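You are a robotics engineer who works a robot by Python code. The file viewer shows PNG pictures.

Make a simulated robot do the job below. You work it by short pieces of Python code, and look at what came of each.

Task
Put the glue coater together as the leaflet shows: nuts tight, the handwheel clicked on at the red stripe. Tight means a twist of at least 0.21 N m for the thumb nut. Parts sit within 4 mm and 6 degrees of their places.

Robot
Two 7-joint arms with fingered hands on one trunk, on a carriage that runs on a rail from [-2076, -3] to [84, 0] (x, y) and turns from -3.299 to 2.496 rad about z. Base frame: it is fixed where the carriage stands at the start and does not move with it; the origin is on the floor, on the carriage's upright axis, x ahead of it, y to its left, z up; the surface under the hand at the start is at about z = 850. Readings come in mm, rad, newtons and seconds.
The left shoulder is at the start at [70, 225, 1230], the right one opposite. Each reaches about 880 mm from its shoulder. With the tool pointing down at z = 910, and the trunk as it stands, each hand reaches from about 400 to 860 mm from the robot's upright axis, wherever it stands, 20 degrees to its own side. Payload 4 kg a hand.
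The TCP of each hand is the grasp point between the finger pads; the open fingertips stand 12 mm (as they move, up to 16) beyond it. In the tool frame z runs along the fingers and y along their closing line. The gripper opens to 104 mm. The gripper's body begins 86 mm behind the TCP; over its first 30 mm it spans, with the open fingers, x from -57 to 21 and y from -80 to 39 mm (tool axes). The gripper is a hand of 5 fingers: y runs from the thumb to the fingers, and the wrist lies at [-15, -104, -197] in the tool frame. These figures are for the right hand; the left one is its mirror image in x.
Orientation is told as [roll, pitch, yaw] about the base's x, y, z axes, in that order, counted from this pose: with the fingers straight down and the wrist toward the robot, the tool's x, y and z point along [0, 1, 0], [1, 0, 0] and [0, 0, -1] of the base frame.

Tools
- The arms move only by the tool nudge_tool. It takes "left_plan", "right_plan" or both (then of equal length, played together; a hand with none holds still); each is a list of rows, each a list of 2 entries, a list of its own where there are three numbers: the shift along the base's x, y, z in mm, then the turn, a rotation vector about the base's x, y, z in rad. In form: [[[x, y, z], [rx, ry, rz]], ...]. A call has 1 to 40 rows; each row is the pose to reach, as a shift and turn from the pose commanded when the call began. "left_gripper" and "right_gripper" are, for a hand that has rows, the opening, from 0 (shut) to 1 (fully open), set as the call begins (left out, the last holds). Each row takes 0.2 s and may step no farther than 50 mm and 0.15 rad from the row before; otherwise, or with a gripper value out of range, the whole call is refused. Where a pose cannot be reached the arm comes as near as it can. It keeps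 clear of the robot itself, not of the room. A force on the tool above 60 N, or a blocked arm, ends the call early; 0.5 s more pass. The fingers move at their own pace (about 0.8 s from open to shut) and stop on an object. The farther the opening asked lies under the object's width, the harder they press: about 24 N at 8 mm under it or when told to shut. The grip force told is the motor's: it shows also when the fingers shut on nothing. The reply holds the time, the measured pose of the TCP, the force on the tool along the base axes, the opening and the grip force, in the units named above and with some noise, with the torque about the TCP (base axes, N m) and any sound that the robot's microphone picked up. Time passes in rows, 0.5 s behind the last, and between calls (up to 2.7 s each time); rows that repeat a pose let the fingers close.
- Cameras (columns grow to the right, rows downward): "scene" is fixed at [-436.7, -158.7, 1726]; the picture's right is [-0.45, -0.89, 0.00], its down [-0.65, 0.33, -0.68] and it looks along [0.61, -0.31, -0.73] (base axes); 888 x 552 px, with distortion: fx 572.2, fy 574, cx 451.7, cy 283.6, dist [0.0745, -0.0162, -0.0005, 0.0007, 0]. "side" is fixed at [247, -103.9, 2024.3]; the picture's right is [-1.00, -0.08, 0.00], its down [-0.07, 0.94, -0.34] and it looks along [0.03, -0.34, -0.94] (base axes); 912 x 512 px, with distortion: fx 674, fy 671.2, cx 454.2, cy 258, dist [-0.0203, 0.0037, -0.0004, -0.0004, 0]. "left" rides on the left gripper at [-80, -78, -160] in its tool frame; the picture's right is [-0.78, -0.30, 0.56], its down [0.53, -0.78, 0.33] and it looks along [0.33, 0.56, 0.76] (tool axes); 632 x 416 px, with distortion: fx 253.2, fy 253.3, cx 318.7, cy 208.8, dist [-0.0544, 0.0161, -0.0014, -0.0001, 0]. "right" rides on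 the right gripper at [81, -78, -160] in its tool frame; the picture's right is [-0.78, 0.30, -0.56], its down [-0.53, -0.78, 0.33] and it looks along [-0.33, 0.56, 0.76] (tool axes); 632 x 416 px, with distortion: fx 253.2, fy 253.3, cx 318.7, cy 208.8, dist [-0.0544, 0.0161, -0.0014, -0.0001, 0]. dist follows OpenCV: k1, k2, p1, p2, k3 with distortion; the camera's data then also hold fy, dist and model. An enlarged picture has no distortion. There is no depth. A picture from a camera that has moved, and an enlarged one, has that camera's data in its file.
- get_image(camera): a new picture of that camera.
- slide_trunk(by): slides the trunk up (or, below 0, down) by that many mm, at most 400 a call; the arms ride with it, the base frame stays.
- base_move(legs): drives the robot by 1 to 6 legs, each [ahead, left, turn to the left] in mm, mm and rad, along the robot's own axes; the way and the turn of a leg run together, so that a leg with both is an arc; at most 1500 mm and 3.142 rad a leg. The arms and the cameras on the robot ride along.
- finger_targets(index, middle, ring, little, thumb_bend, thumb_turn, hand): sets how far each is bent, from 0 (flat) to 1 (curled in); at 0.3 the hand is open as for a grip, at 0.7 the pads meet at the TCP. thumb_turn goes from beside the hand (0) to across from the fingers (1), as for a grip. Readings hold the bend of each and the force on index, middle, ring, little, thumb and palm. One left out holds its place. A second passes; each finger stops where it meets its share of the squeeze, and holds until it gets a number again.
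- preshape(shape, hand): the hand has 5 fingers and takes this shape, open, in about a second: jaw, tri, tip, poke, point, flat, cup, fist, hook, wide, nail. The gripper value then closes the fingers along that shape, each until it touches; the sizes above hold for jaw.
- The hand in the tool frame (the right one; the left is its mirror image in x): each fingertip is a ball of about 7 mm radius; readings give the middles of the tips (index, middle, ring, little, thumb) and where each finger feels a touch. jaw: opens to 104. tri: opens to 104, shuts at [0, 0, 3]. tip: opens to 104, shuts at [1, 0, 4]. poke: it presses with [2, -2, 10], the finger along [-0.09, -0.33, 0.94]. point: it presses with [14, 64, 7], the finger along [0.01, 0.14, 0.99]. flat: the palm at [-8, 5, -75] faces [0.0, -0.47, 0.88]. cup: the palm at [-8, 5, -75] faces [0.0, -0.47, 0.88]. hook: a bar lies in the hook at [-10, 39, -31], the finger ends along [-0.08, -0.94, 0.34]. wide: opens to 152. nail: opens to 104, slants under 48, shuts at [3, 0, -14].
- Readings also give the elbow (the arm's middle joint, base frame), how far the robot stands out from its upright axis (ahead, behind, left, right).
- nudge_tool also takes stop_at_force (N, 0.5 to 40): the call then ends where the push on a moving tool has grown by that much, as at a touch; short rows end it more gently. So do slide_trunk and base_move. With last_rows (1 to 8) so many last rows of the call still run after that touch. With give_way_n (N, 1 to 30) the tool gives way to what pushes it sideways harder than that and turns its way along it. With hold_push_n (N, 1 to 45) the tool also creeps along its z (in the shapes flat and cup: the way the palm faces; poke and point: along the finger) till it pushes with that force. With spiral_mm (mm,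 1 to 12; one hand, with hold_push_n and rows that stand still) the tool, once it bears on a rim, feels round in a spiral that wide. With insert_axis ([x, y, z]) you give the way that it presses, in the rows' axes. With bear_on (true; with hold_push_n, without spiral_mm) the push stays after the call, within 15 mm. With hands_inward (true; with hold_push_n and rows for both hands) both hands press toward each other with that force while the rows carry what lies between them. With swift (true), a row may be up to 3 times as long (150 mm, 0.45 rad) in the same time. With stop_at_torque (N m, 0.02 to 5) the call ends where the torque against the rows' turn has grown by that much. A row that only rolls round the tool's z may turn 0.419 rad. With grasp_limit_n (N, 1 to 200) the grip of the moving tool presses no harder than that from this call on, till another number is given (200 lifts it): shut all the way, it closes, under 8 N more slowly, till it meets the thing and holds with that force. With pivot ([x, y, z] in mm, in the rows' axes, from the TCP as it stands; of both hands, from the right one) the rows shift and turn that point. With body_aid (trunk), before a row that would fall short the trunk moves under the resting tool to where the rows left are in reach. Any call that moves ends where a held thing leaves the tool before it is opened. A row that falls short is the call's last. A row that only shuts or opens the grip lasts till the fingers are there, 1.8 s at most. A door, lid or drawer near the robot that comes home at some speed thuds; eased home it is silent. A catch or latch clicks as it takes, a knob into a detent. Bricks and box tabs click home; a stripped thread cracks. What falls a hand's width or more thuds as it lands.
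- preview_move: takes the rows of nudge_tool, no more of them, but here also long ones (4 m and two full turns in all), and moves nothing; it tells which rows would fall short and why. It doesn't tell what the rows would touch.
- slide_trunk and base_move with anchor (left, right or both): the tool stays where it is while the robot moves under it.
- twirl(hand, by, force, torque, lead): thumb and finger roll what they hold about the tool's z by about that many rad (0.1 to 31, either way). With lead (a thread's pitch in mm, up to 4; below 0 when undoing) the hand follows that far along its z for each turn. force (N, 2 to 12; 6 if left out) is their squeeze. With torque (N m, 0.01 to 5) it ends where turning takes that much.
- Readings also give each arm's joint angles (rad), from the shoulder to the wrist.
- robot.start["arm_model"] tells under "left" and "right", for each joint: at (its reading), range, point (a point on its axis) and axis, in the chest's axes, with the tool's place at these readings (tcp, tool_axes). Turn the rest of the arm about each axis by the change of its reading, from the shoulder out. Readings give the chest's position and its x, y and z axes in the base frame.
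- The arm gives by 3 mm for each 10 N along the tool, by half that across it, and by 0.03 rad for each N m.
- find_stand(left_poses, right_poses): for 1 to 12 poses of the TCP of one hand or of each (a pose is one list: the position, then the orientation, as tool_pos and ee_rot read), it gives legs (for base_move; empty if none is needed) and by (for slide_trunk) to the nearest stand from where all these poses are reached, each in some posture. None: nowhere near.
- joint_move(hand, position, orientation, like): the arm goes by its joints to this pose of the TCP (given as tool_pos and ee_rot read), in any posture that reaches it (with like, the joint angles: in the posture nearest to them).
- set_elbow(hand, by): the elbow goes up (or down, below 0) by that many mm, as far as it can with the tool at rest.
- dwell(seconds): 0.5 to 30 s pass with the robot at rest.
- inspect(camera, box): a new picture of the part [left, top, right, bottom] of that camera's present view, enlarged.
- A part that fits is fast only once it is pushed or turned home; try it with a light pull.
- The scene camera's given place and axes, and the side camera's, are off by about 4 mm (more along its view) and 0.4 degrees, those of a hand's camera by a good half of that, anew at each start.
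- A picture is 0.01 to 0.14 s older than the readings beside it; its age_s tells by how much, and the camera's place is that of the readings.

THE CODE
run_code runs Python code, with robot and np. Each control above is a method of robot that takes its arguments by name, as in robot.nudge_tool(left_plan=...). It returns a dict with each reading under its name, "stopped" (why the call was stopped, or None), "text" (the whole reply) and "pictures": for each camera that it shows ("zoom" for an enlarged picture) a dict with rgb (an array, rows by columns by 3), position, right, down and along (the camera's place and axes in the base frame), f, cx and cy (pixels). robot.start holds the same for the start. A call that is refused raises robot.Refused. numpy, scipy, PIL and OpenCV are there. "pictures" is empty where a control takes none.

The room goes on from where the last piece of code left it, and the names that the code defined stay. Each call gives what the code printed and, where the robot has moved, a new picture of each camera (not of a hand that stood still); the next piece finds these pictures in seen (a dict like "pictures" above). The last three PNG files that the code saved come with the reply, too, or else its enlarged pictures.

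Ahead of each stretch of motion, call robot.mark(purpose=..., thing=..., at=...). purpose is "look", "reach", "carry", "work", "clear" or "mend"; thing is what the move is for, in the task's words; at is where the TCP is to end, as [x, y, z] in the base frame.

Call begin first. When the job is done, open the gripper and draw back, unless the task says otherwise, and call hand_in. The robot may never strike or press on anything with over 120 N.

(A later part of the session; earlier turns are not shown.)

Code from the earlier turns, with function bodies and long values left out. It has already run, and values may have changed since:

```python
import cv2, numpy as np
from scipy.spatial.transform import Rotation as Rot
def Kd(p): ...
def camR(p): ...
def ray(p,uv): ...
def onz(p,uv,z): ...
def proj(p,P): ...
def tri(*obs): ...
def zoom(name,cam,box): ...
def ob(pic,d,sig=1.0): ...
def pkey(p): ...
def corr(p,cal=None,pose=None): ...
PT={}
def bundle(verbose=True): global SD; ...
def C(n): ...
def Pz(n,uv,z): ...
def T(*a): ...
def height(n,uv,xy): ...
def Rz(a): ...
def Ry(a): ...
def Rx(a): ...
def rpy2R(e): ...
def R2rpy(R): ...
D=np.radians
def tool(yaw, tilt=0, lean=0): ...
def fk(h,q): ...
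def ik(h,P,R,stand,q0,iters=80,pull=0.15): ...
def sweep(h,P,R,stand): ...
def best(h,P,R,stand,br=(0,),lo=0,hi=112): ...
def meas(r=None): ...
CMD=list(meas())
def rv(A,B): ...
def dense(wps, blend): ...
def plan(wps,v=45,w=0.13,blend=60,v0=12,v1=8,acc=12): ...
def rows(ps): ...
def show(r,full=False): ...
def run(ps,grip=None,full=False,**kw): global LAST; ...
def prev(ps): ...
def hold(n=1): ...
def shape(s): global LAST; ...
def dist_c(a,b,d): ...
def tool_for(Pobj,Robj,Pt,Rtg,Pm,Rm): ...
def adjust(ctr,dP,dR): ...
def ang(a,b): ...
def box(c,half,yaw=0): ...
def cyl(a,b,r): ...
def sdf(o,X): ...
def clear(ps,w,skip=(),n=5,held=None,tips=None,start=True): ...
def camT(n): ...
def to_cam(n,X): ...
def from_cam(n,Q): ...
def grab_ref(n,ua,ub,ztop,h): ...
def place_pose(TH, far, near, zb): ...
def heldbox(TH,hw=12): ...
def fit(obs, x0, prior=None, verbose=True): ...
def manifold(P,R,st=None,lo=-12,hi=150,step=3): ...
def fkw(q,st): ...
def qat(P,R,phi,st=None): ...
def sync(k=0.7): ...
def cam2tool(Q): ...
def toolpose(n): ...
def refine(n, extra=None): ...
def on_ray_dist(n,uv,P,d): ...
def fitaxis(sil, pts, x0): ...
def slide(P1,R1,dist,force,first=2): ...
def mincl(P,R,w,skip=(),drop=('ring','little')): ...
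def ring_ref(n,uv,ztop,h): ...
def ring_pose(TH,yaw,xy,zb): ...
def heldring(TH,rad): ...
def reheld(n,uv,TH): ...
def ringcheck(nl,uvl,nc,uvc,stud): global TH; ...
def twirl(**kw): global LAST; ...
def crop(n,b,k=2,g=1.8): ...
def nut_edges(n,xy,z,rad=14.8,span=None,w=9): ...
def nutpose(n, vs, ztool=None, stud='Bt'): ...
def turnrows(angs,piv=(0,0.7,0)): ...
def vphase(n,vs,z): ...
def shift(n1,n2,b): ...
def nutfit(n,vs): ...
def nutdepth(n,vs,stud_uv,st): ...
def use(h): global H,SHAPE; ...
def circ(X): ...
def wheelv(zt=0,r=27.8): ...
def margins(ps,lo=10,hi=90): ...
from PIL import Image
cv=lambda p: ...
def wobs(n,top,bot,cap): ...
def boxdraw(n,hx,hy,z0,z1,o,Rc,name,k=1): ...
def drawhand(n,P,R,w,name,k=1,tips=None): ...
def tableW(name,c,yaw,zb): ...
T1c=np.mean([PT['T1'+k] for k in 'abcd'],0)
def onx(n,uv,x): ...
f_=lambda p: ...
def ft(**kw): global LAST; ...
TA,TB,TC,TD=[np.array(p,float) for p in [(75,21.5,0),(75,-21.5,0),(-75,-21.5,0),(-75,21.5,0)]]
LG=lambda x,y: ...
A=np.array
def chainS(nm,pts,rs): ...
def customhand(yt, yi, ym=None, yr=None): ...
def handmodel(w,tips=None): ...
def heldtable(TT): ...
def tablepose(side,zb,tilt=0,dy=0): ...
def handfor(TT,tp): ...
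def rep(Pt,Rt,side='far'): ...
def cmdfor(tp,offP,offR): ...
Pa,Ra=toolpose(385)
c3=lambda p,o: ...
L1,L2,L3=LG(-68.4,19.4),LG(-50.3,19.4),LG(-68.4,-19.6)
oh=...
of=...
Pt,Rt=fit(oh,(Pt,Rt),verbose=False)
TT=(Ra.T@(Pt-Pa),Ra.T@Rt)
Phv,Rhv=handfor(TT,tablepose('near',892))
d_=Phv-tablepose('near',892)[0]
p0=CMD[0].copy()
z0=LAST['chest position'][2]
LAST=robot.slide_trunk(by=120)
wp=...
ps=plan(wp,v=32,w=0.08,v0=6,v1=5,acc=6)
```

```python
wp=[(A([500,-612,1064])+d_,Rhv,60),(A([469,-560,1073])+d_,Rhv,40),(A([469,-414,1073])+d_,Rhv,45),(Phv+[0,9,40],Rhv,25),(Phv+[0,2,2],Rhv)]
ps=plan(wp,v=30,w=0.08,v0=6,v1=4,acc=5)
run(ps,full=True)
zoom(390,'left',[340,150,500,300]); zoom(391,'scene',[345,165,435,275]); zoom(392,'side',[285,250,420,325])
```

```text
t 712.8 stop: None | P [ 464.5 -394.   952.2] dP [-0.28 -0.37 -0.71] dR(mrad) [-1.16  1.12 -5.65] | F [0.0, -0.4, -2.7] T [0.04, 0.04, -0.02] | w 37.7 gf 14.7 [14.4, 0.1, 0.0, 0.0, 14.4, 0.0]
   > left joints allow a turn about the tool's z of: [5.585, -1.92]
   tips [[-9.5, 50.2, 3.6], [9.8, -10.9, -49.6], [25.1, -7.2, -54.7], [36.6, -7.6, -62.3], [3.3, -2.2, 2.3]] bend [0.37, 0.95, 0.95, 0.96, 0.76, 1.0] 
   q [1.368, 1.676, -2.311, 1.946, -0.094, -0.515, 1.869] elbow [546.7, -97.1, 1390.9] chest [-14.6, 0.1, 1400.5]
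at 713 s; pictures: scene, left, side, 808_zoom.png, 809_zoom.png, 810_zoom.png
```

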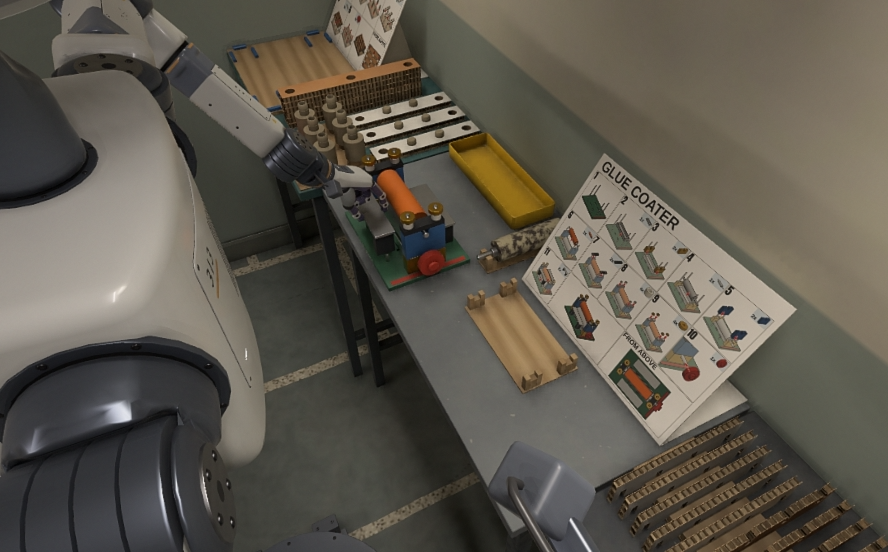

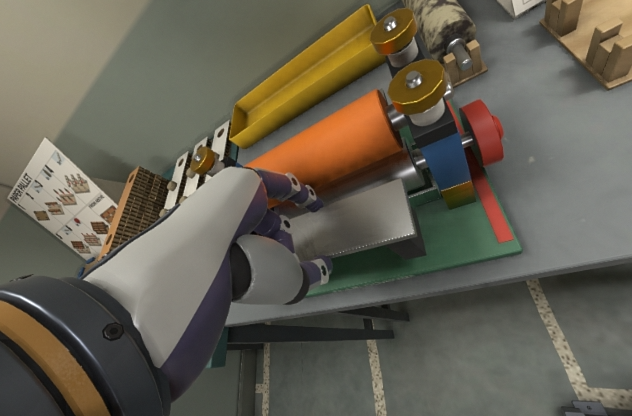

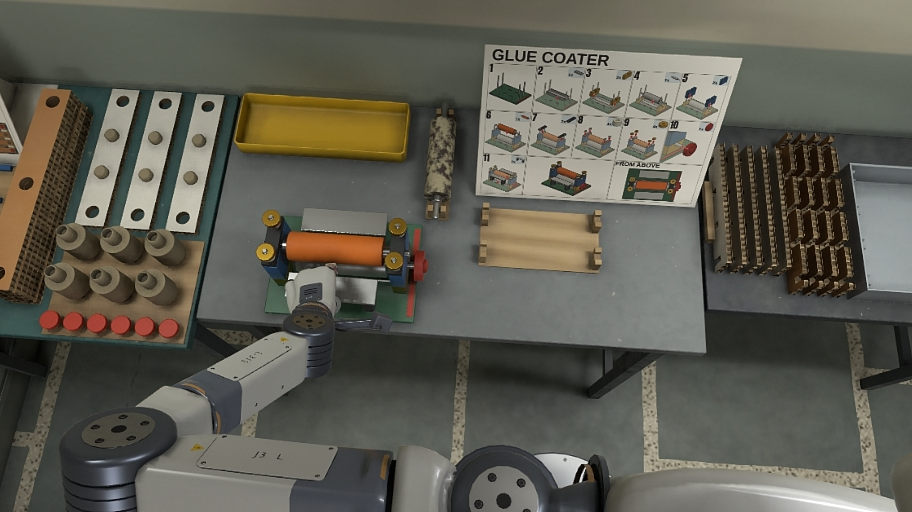

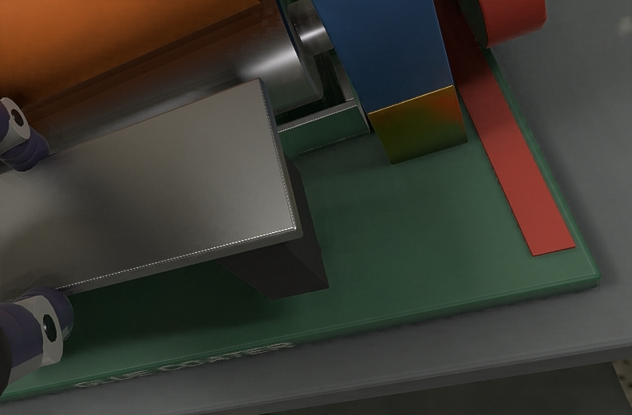

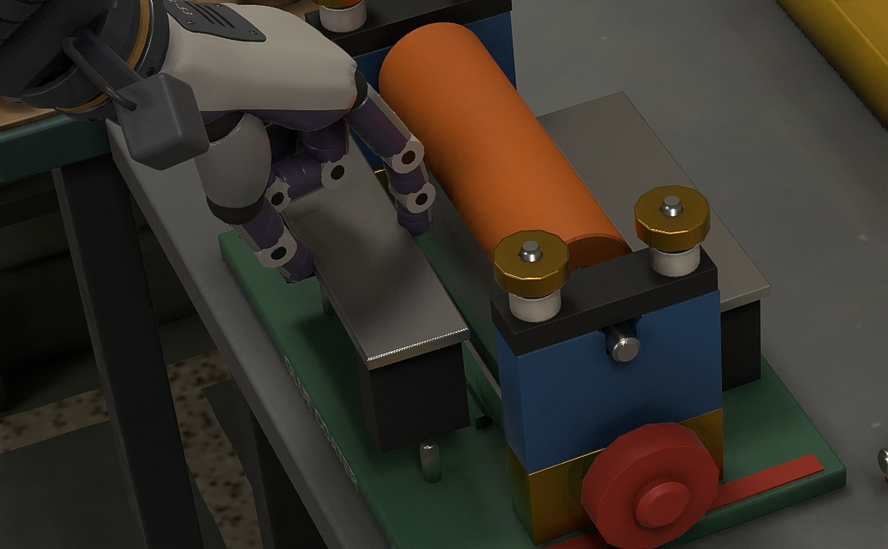

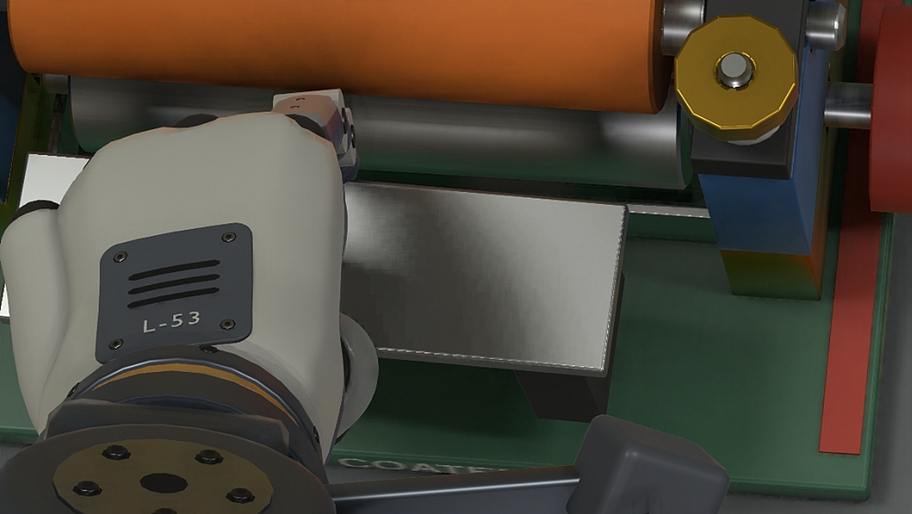

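```python
zoom(393,'left',[350,0,470,120]); print(proj(C(393),[PT['Ct'],PT['Dt']]),proj(C(390),[PT['cC'],PT['yC0'],PT['yC1']]))
Image.fromarray(crop(390,(200,50,400,320),3,g=2.2)).save('b.png'); Image.fromarray(crop(391,(300,260,530,500),3,g=2.0)).save('c.png'); Image.fromarray(crop(393,(0,0,632,415),1,g=1.3)).save('a.png')
```

```text
[[316.24 265.43]
 [240.    77.9 ]] [[596.99 274.41]
 [465.17 144.53]
 [450.27  86.8 ]]
at 713 s; pictures: b.png, c.png, a.png
```

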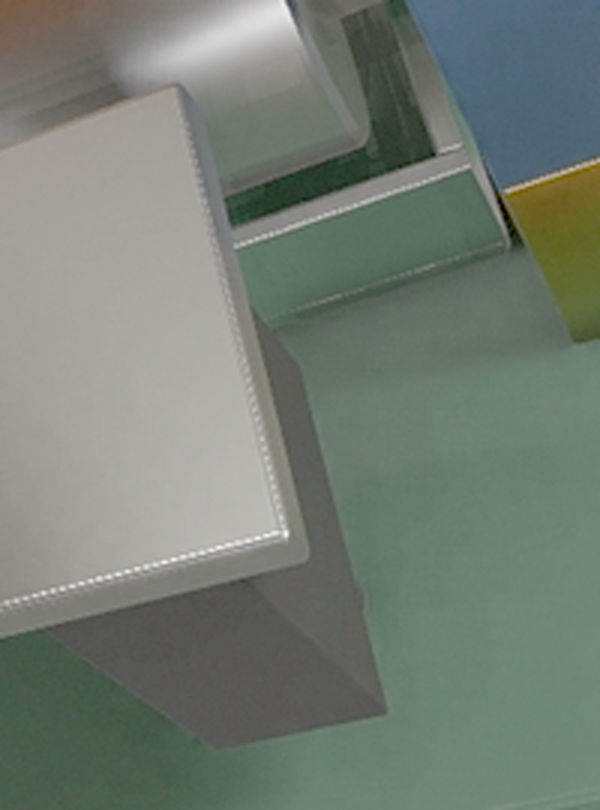

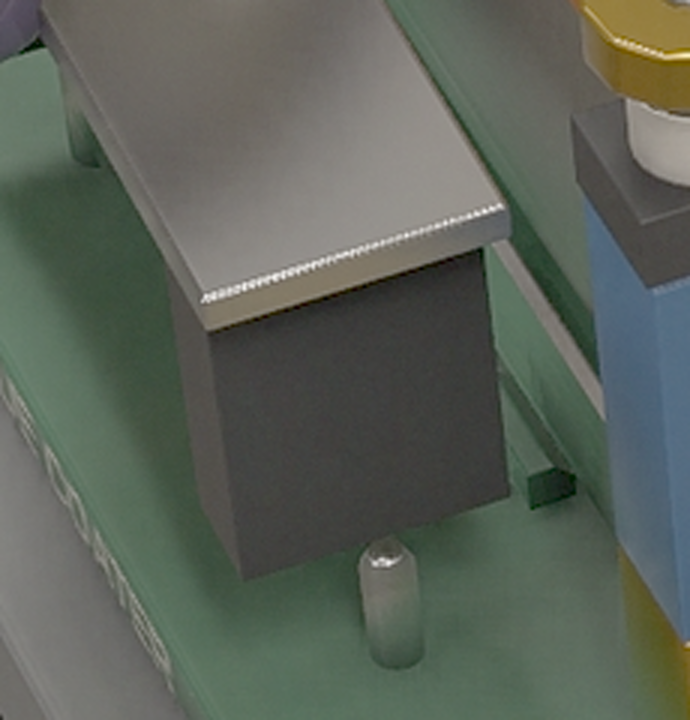

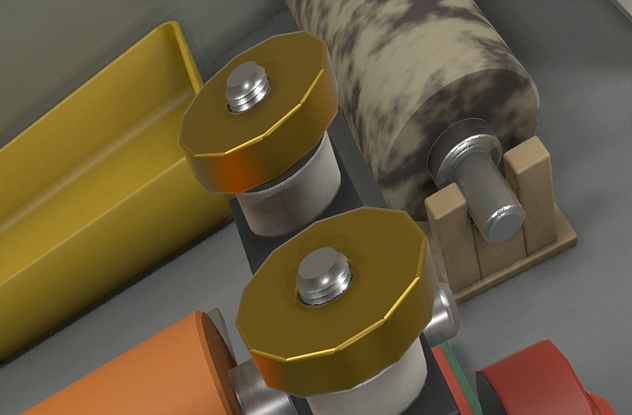

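```python
ob(393,{'Ct':(319,263),'Dt':(243,74)},2); ob(390,{'cC':(599,274),'yC0':(466,142),'yC1':(454,85)},2.5); refine(390); Pa,Ra=toolpose(390); print(Pa,CMD[0])
oh=[(390,TC,c3((180,84),(200,50))),(390,TD,c3((291,536),(200,50))),(390,L1,c3((387,712),(200,50))),(390,L2,c3((218,748),(200,50))),(390,L3,c3((300,367),(200,50)))]
of=[(391,TD,c3((201,300),(300,260))),(391,TC,c3((507,206),(300,260))),(391,L1,c3((244,581),(300,260))),(391,L3,c3((510,495),(300,260))),(391,L2,c3((201,506),(300,260))),
(392,TC,A((628,205))),(392,TD,A((605,370))),(392,TB,A((27,153))),(392,L2,A((537,417)))]
P0_,R0_=Pa+Ra@TT[0],Ra@TT[1]; print('if unmoved',P0_,Rot.from_matrix(R0_).as_euler('xyz',degrees=True)); rep(P0_,R0_,'near')
for o_ in (oh,of,oh+of): Pt,Rt=fit(o_,(P0_,R0_)); rep(Pt,Rt,'near')
print('fixed-cam bias',proj(C(391),[PT['pinC']])[0]-c3((386,548),(300,260)),proj(C(391),[PT['Ct']])[0]-(531,247),proj(C(392),[PT['Ct']])[0]-(734,65),proj(C(392),[PT['yC0']])[0]-(819,299))
```

```text
pose corr [-0.33  0.27  0.28 -0.42 -0.27 -0.02] res [0.4 0.5 0.3 0.7 0.7]
[ 465.42 -392.81  951.32] [ 464.78 -393.63  952.91]
if unmoved [ 469.58 -416.    951.46] [-0.12  0.06 -0.48]
   holes-pins [ 0.5  2.3 10.3] [ 0.4  3.1 10.4]
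fit [ 469.94 -416.49  950.12] rpy [ 0.01  0.36 -1.03] res [0.3 0.2 1.3 1.4 0.6]
   holes-pins [0.5 1.3 8.6] [0.4 3.3 9.3]
fit [ 469.41 -415.9   952.22] rpy [-0.1   0.03 -0.91] res [0.7 0.5 0.7 0.7 1.4 0.6 0.5 1.6 0.8]
   holes-pins [ 0.3  1.9 11.1] [ 0.2  3.7 11.1]
fit [ 469.62 -415.98  951.68] rpy [-0.05  0.23 -1.02] res [1.1 0.4 1.2 1.9 0.1 0.4 0.6 1.  1.2 1.  0.9 0.8 1.8 0.8]
   holes-pins [ 0.3  1.8 10.3] [ 0.2  3.7 10.8]
fixed-cam bias [0.53 1.37] [-0.16 -0.11] [1.2  0.47] [-0.59  3.51]
at 713 s; pictures: none, as the robot has not moved
```

```python
TT=(Ra.T@(Pt-Pa),Ra.T@Rt); offP=CMD[0]-Pa; offR=CMD[1]@Ra.T
zs=[890.5,887.5,885,882.5,880,877.5,874,870.5,867,864.5,862.5,860.5,859]
ps=[cmdfor(tablepose('near',z),offP,offR) for z in zs]
print(ps[0][0]-CMD[0],rv(ps[0][1],CMD[1])*57.3)
run(ps,stop_at_force=4,full=True)
zoom(394,'left',[340,150,500,300]); zoom(395,'scene',[345,175,435,285]); zoom(396,'side',[285,245,420,320])
```

```text
[-0.89 -2.88 -2.18] [ 0.05 -0.24  0.94]
   (resync; short of aim by [ 0.09 -0.11 -1.17] )
t 716.1 stop: stopped in row 13 (left hand): the force on the tool changed by as much as was asked; the commanded pose now lies on the row's line, as far along as the tool got | P [ 463.8 -396.4  920.4] dP [0. 0. 0.] dR(mrad) [-6.84 -3.41 -3.68] | F [0.4, 0.7, 0.2] T [-0.02, -0.01, 0.03] | w 37.7 gf 15.0 [14.4, 0.0, 0.0, 0.0, 14.9, 0.0]
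   > left joints allow a turn about the tool's z of: [0.349, -1.92]
   > stopped in row 13 (left hand): the force on the tool changed by as much as was asked; the commanded pose now lies on the row's line, as far along as the tool got
   tips [[-9.5, 50.2, 3.6], [9.8, -10.9, -49.6], [25.1, -7.2, -54.7], [36.6, -7.6, -62.3], [3.3, -2.2, 2.3]] bend [0.37, 0.95, 0.95, 0.96, 0.76, 1.0] 
   q [1.328, 1.559, -2.377, 1.873, -0.257, -0.564, 2.121] elbow [539.8, -135.8, 1381.0] chest [-14.9, 0.4, 1400.5]
at 716 s; pictures: scene, left, side, 814_zoom.png, 815_zoom.png, 816_zoom.png
```

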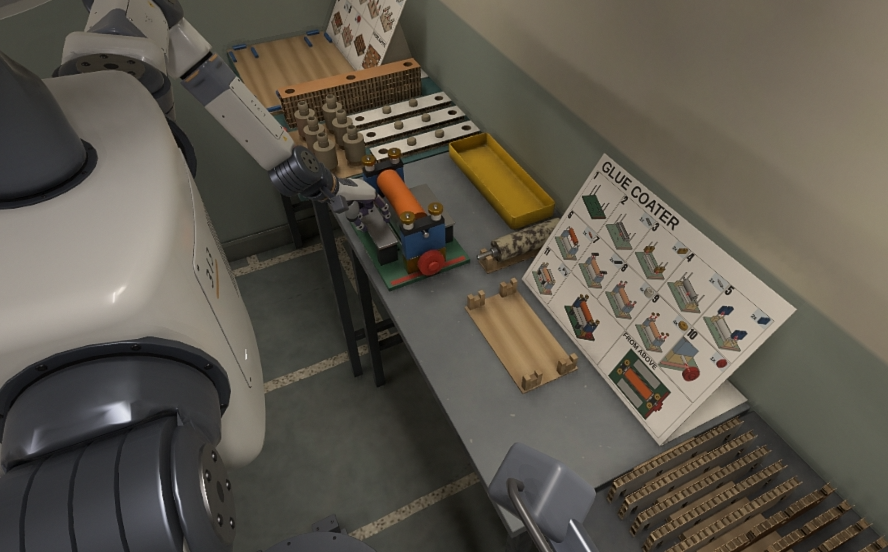

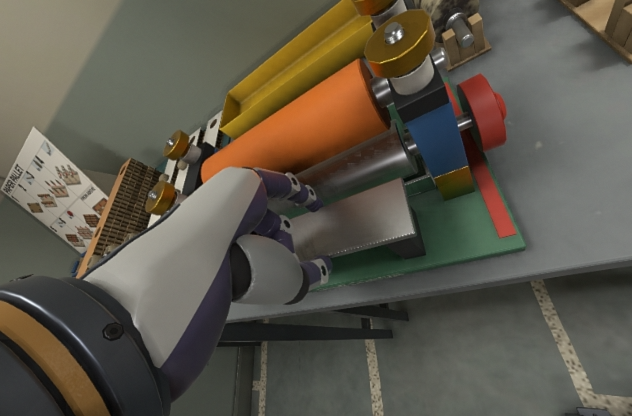

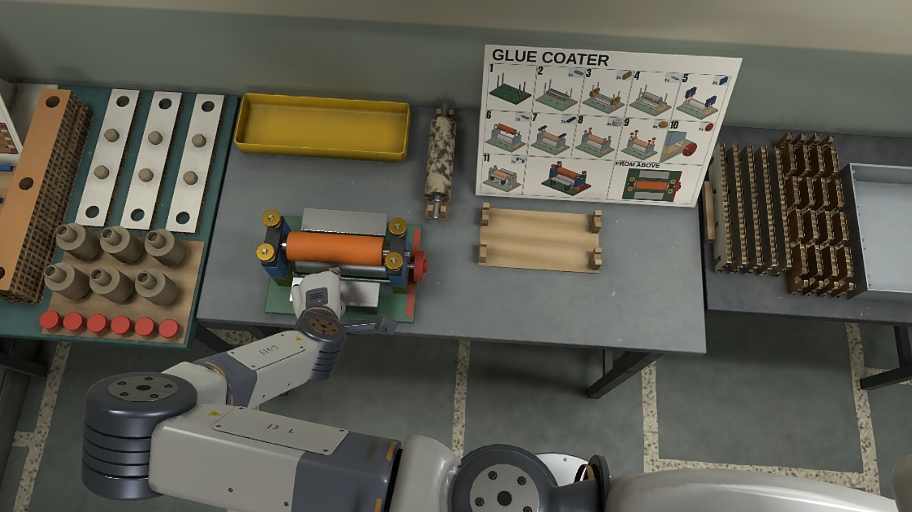

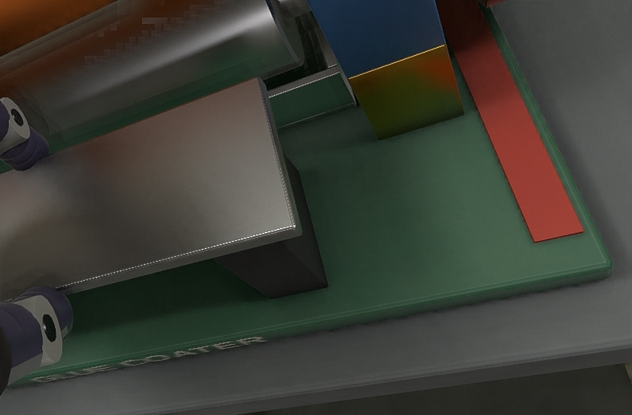

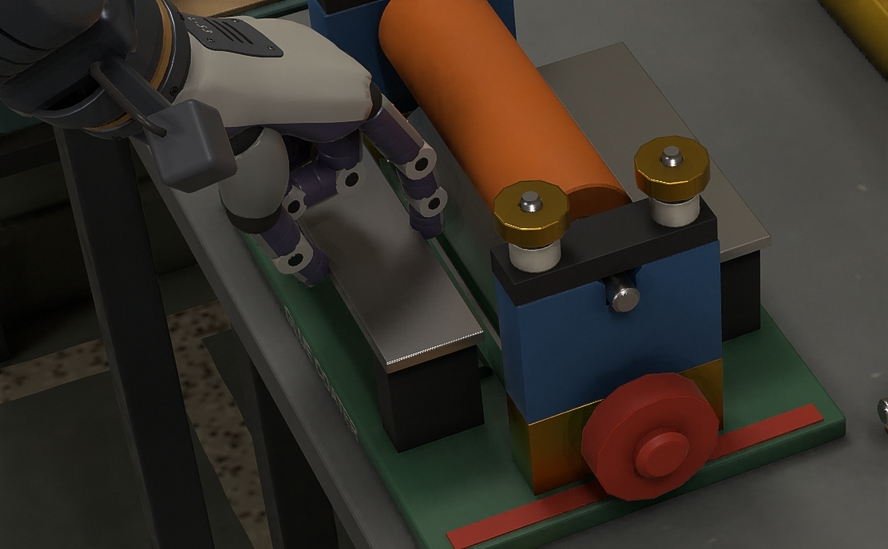

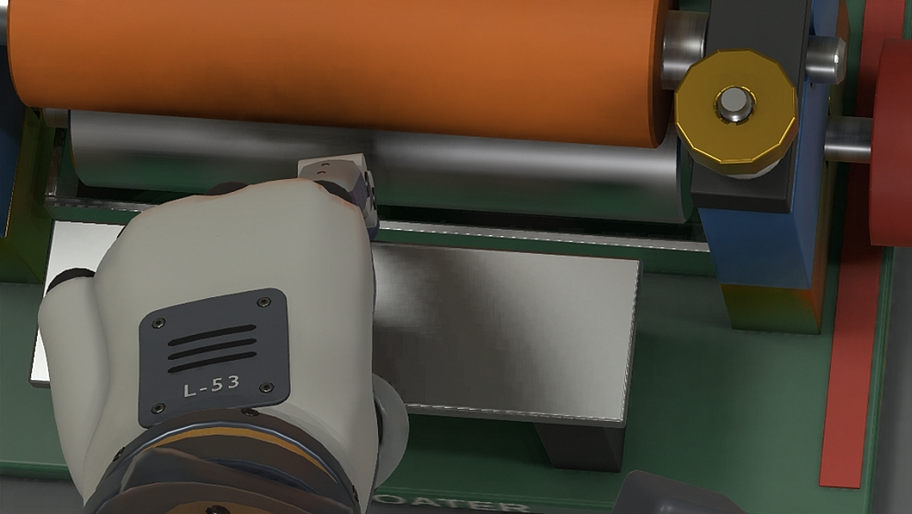

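```python
of=[(395,TD,A((386.5,363))),(395,TC,A((484,330))),(395,L1,A((398,453))),(395,L3,A((484,425))),(396,TC,A((641,260))),(396,TD,A((625,422))),(396,TB,A((54,221))),(396,TA,A((29,380))),(396,L2,A((550,467))),(396,L1,A((621,472)))]
Pt,Rt=fit(of,(A([469,-418.7,921.3]),np.eye(3))); rep(Pt,Rt,'near')
tableW('T1',Pt[:2],0,862.3)
CUST=(-28,54); p0=CMD[0].copy(); Rn=CMD[1].copy()
Pend=A([450,-330,1090.])
ps=plan([(p0+[0,0,12],Rn,3),(p0+[0,14,32],Rn,14),(Pend,Rn)],v=34,v0=7,v1=8,acc=7)
clear(ps,0,n=4); prev(ps); print(A([p for p,_ in ps]).round(0))
if abs(Pt[2]-921.3)<2.5:
    robot.mark(purpose='clear',thing='grey table',at=[float(a) for a in Pend])
    ft(index=0.34,thumb_bend=0.55)
    run(ps,full=True)
```

```text
fit [ 469.16 -418.74  922.16] rpy [ 0.16 -0.56  0.36] res [0.5 0.8 0.  1.5 0.7 1.2 1.  1.3 0.8 0.8]
   holes-pins [  0.7   0.7 -18.4] [  0.6  -0.2 -19.6]
clearance: T1 2.0 index2 r1 | orange 5.1 index1 r1 | steel 9.1 index2 r1 | orangeS 24.1 index1 r1
9 rows: every row is in reach
[[ 464. -396.  929.]
 [ 464. -390.  942.]
 [ 463. -379.  961.]
 [ 460. -369.  988.]
 [ 457. -357. 1019.]
 [ 454. -347. 1046.]
 [ 452. -339. 1067.]
 [ 451. -333. 1082.]
 [ 450. -330. 1090.]]
t 717.3 stop: None | P [ 463.9 -396.1  919.9] dP [ 0.1  0.3 -0.5] dR(mrad) [-3.68 -3.55 -4.64] | F [0.1, -0.1, 0.6] T [-0.02, 0.01, 0.02] | w 77.5 gf 0.1 [0.0, 0.0, 0.0, 0.0, 0.0, 0.1]
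   > left_mean force: [-0.14, -0.7, 0.42]
   > right_mean force: [0.15, -0.12, 0.09]
   tips [[-9.1, 57.3, 3.0], [9.6, -11.7, -48.3], [25.1, -7.2, -54.7], [36.6, -7.6, -62.3], [9.3, -33.0, 2.9]] bend [0.32, 0.95, 0.95, 0.96, 0.43, 1.0] 
   q [1.326, 1.559, -2.379, 1.873, -0.258, -0.564, 2.121] elbow [539.8, -135.8, 1381.0] chest [-14.8, -0.0, 1400.5]
t 720.2 stop: None | P [ 449.9 -328.7 1089.3] dP [-0.1  1.3 -0.7] dR(mrad) [-3.68 -3.55 -4.64] | F [-0.1, -0.4, -0.2] T [-0.03, 0.06, -0.01] | w 66.8 gf 0.1 [0.0, 0.1, 0.0, 0.1, 0.0, 0.0]
   > left joints allow a turn about the tool's z of: [5.585, -1.92]
   tips [[-5.2, 54.0, 4.1], [9.6, -11.7, -48.3], [25.1, -7.2, -54.7], [36.6, -7.6, -62.3], [5.6, -26.8, 2.5]] bend [0.34, 0.95, 0.95, 0.96, 0.48, 1.0] 
   q [0.998, 2.119, -1.749, 2.363, 0.316, -0.525, 1.452] elbow [515.4, 16.8, 1482.9] chest [-15.0, -0.0, 1400.6]
at 720 s; pictures: scene, left, side
```

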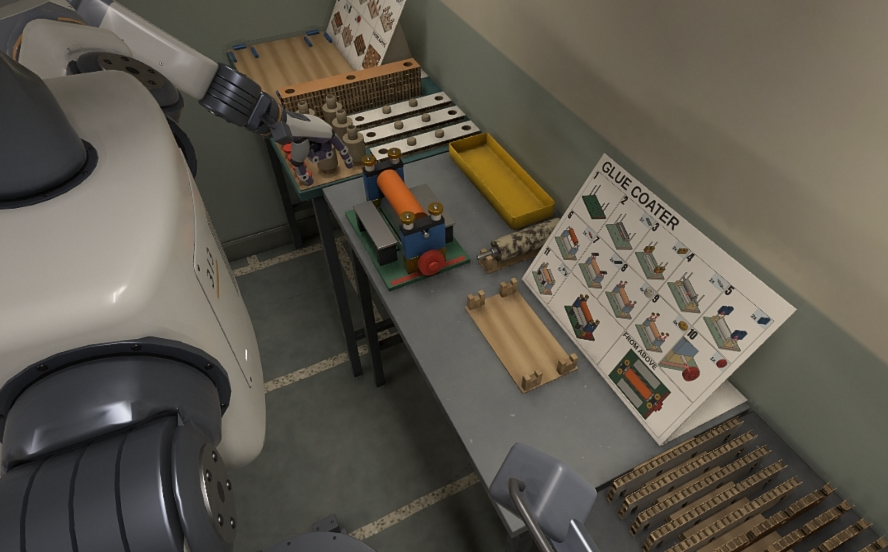

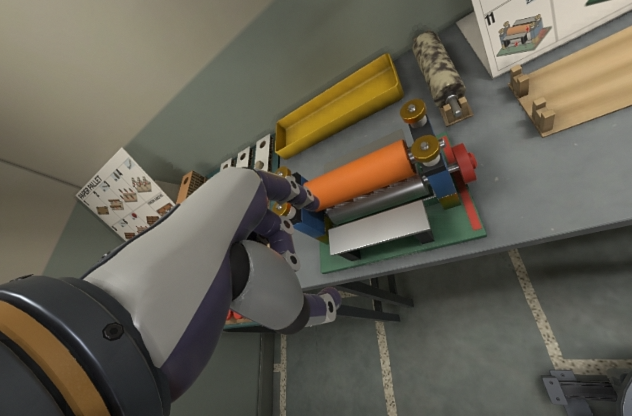

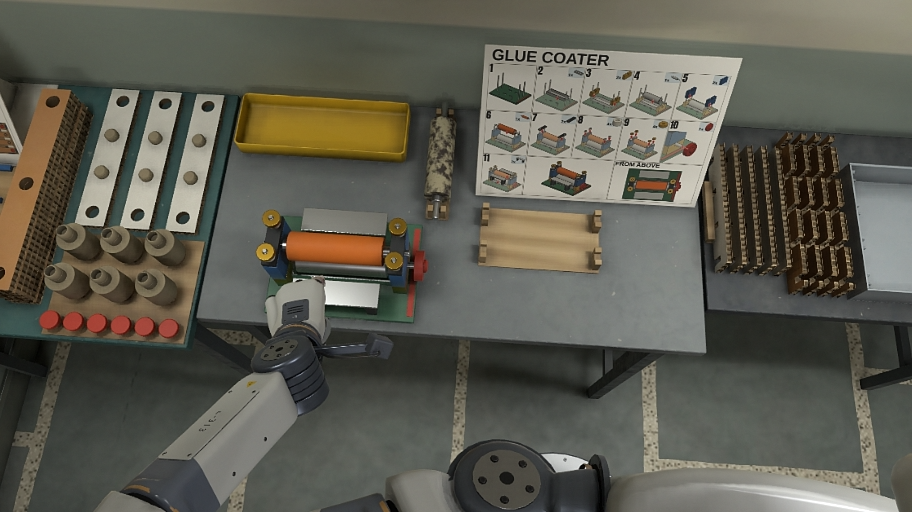

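```python
zoom(397,'scene',[335,140,480,295]); zoom(398,'left',[305,90,500,280]); zoom(399,'side',[250,195,440,325])
```

```text
at 720 s; pictures: 822_zoom.png, 823_zoom.png, 824_zoom.png
```

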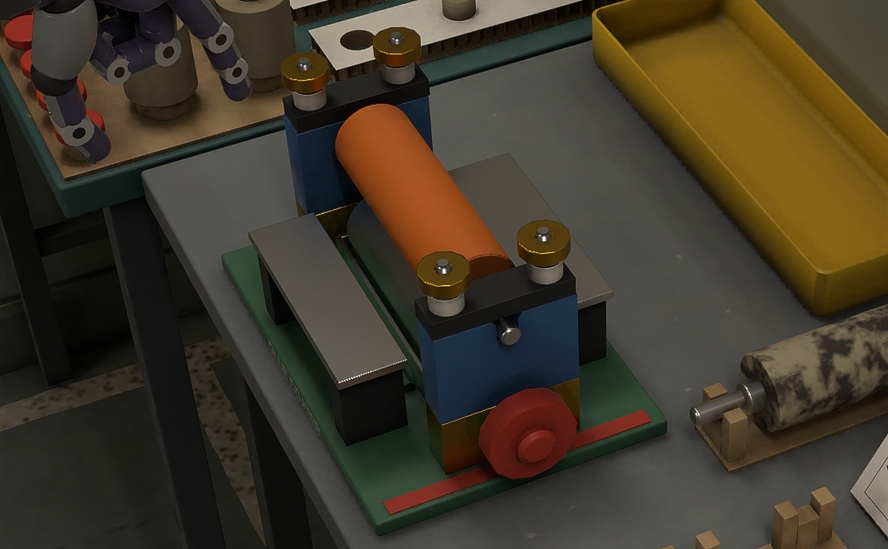

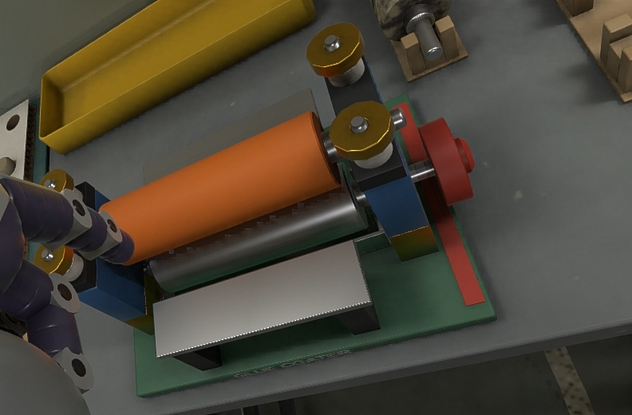

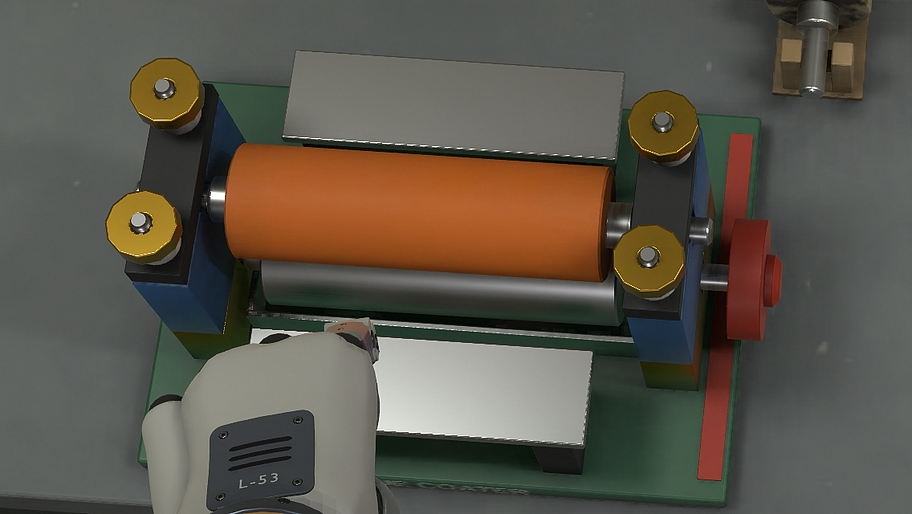

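```python
print('far table',T((397,(509,153)),(399,(296,51))),T((397,(612,292)),(399,(625,72))),'nominal (544.1,-571.7) (394.1,-571.4) z 921.3')
print('near table',T((397,(249,233)),(398,(157,356))),T((397,(337,382)),(398,(372,302)),(399,(584,444))),T((397,(407,360)),(399,(592,351))),'nominal (544,-397.4) (394.2,-397.2) (394.2,-440.2)')
print('wheel faces x',Pz(399,(735,219),906)[0],Pz(399,(770,221),906)[0],'nominal 340.2 325.4')
print('orange ends x',Pz(399,(225,200),984)[0],Pz(399,(602,222),984)[0],'steel ends x',Pz(399,(261,263),917)[0],Pz(399,(616,282),917)[0])
print('studs',[ (proj(C(399),[PT[k]])[0]-uv).round(1).tolist() for k,uv in [('At',(138,221)),('Bt',(162,86)),('Ct',(648,255)),('Dt',(662,120))]])
```

```text
far table (array([ 544.91, -572.41,  920.85]), [0.5, 0.5]) (array([ 394.05, -571.79,  921.16]), [0.5, 0.5]) nominal (544.1,-571.7) (394.1,-571.4) z 921.3
near table (array([ 544.49, -396.61,  920.9 ]), [0.4, 0.4]) (array([ 393.19, -395.47,  922.76]), [0.1, 0.7, 0.7]) (array([ 394.69, -439.04,  920.5 ]), [0.0, 0.0]) nominal (544,-397.4) (394.2,-397.2) (394.2,-440.2)
wheel faces x 338.88919403145724 323.0114999921735 nominal 340.2 325.4
orange ends x 547.7805878512308 388.1767407433221 steel ends x 546.4709765145025 388.00821474601395
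studs [[1.3, -1.3], [0.2, -0.7], [0.4, -1.0], [0.6, -1.3]]
at 720 s; pictures: none, as the robot has not moved
```

```python
robot.mark(purpose='clear',thing='glue coater',at=[float(a) for a in CMD[0]])
run(hold(1),grip=1.0,full=True)
```

```text
t 725.4 stop: None | P [ 449.9 -328.7 1089.4] dP [-0.1  1.3 -0.6] dR(mrad) [-3.68 -3.55 -4.64] | F [-0.4, 0.1, -0.4] T [-0.02, 0.01, 0.0] | w 96.5 gf 0.1 [0.0, 0.1, 0.0, 0.0, 0.0, 0.0]
   > left_mean force: [0.06, -0.13, -0.04]
   > right_mean force: [-0.03, -0.09, -0.06]
   > left joints allow a turn about the tool's z of: [5.585, -1.92]
   tips [[-8.9, 58.2, 3.1], [9.5, 58.9, 3.4], [25.1, -7.2, -54.7], [36.6, -7.6, -62.3], [-0.4, -59.9, 1.1]] bend [0.3, 0.3, 0.95, 0.96, 0.34, 0.97] 
   q [0.998, 2.119, -1.749, 2.363, 0.316, -0.525, 1.452] elbow [515.4, 16.8, 1482.9] chest [-14.9, 0.1, 1400.6]
at 726 s; pictures: scene, left, side
```

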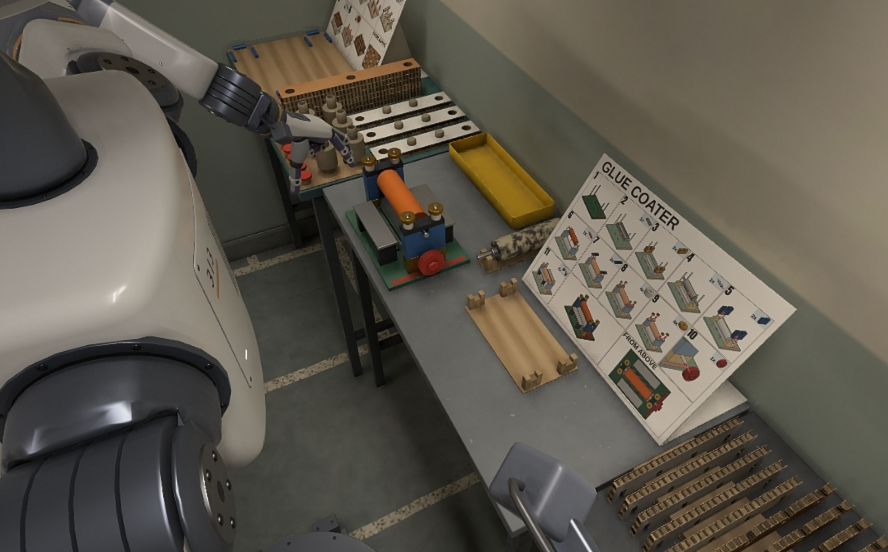

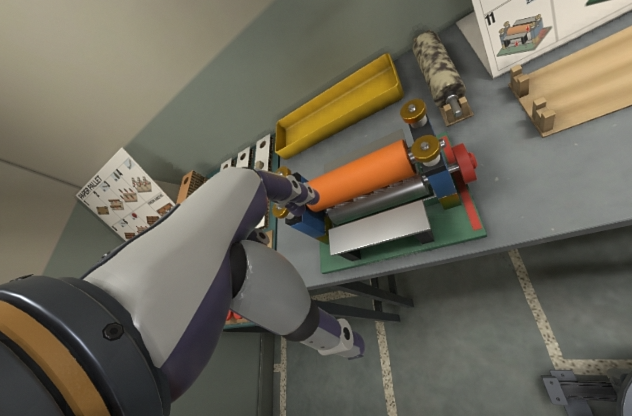

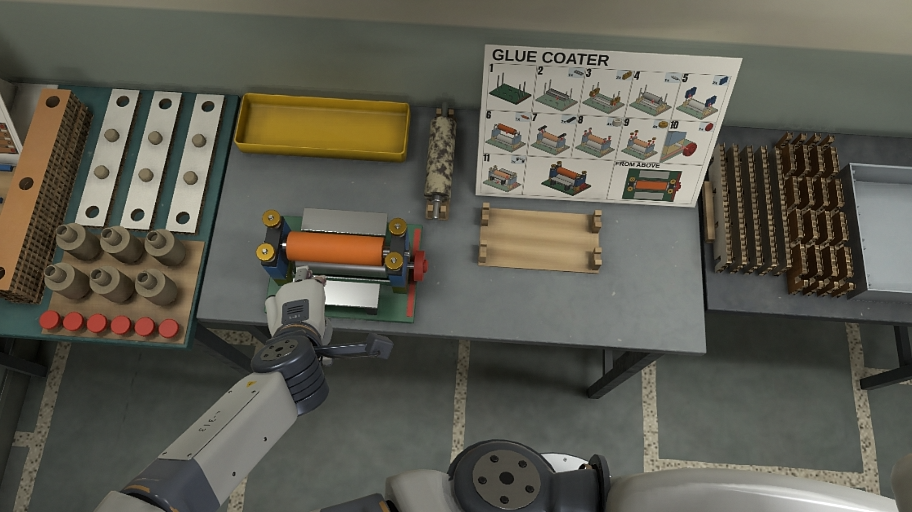

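Request:
hand_in()

```text
Handed in.
```

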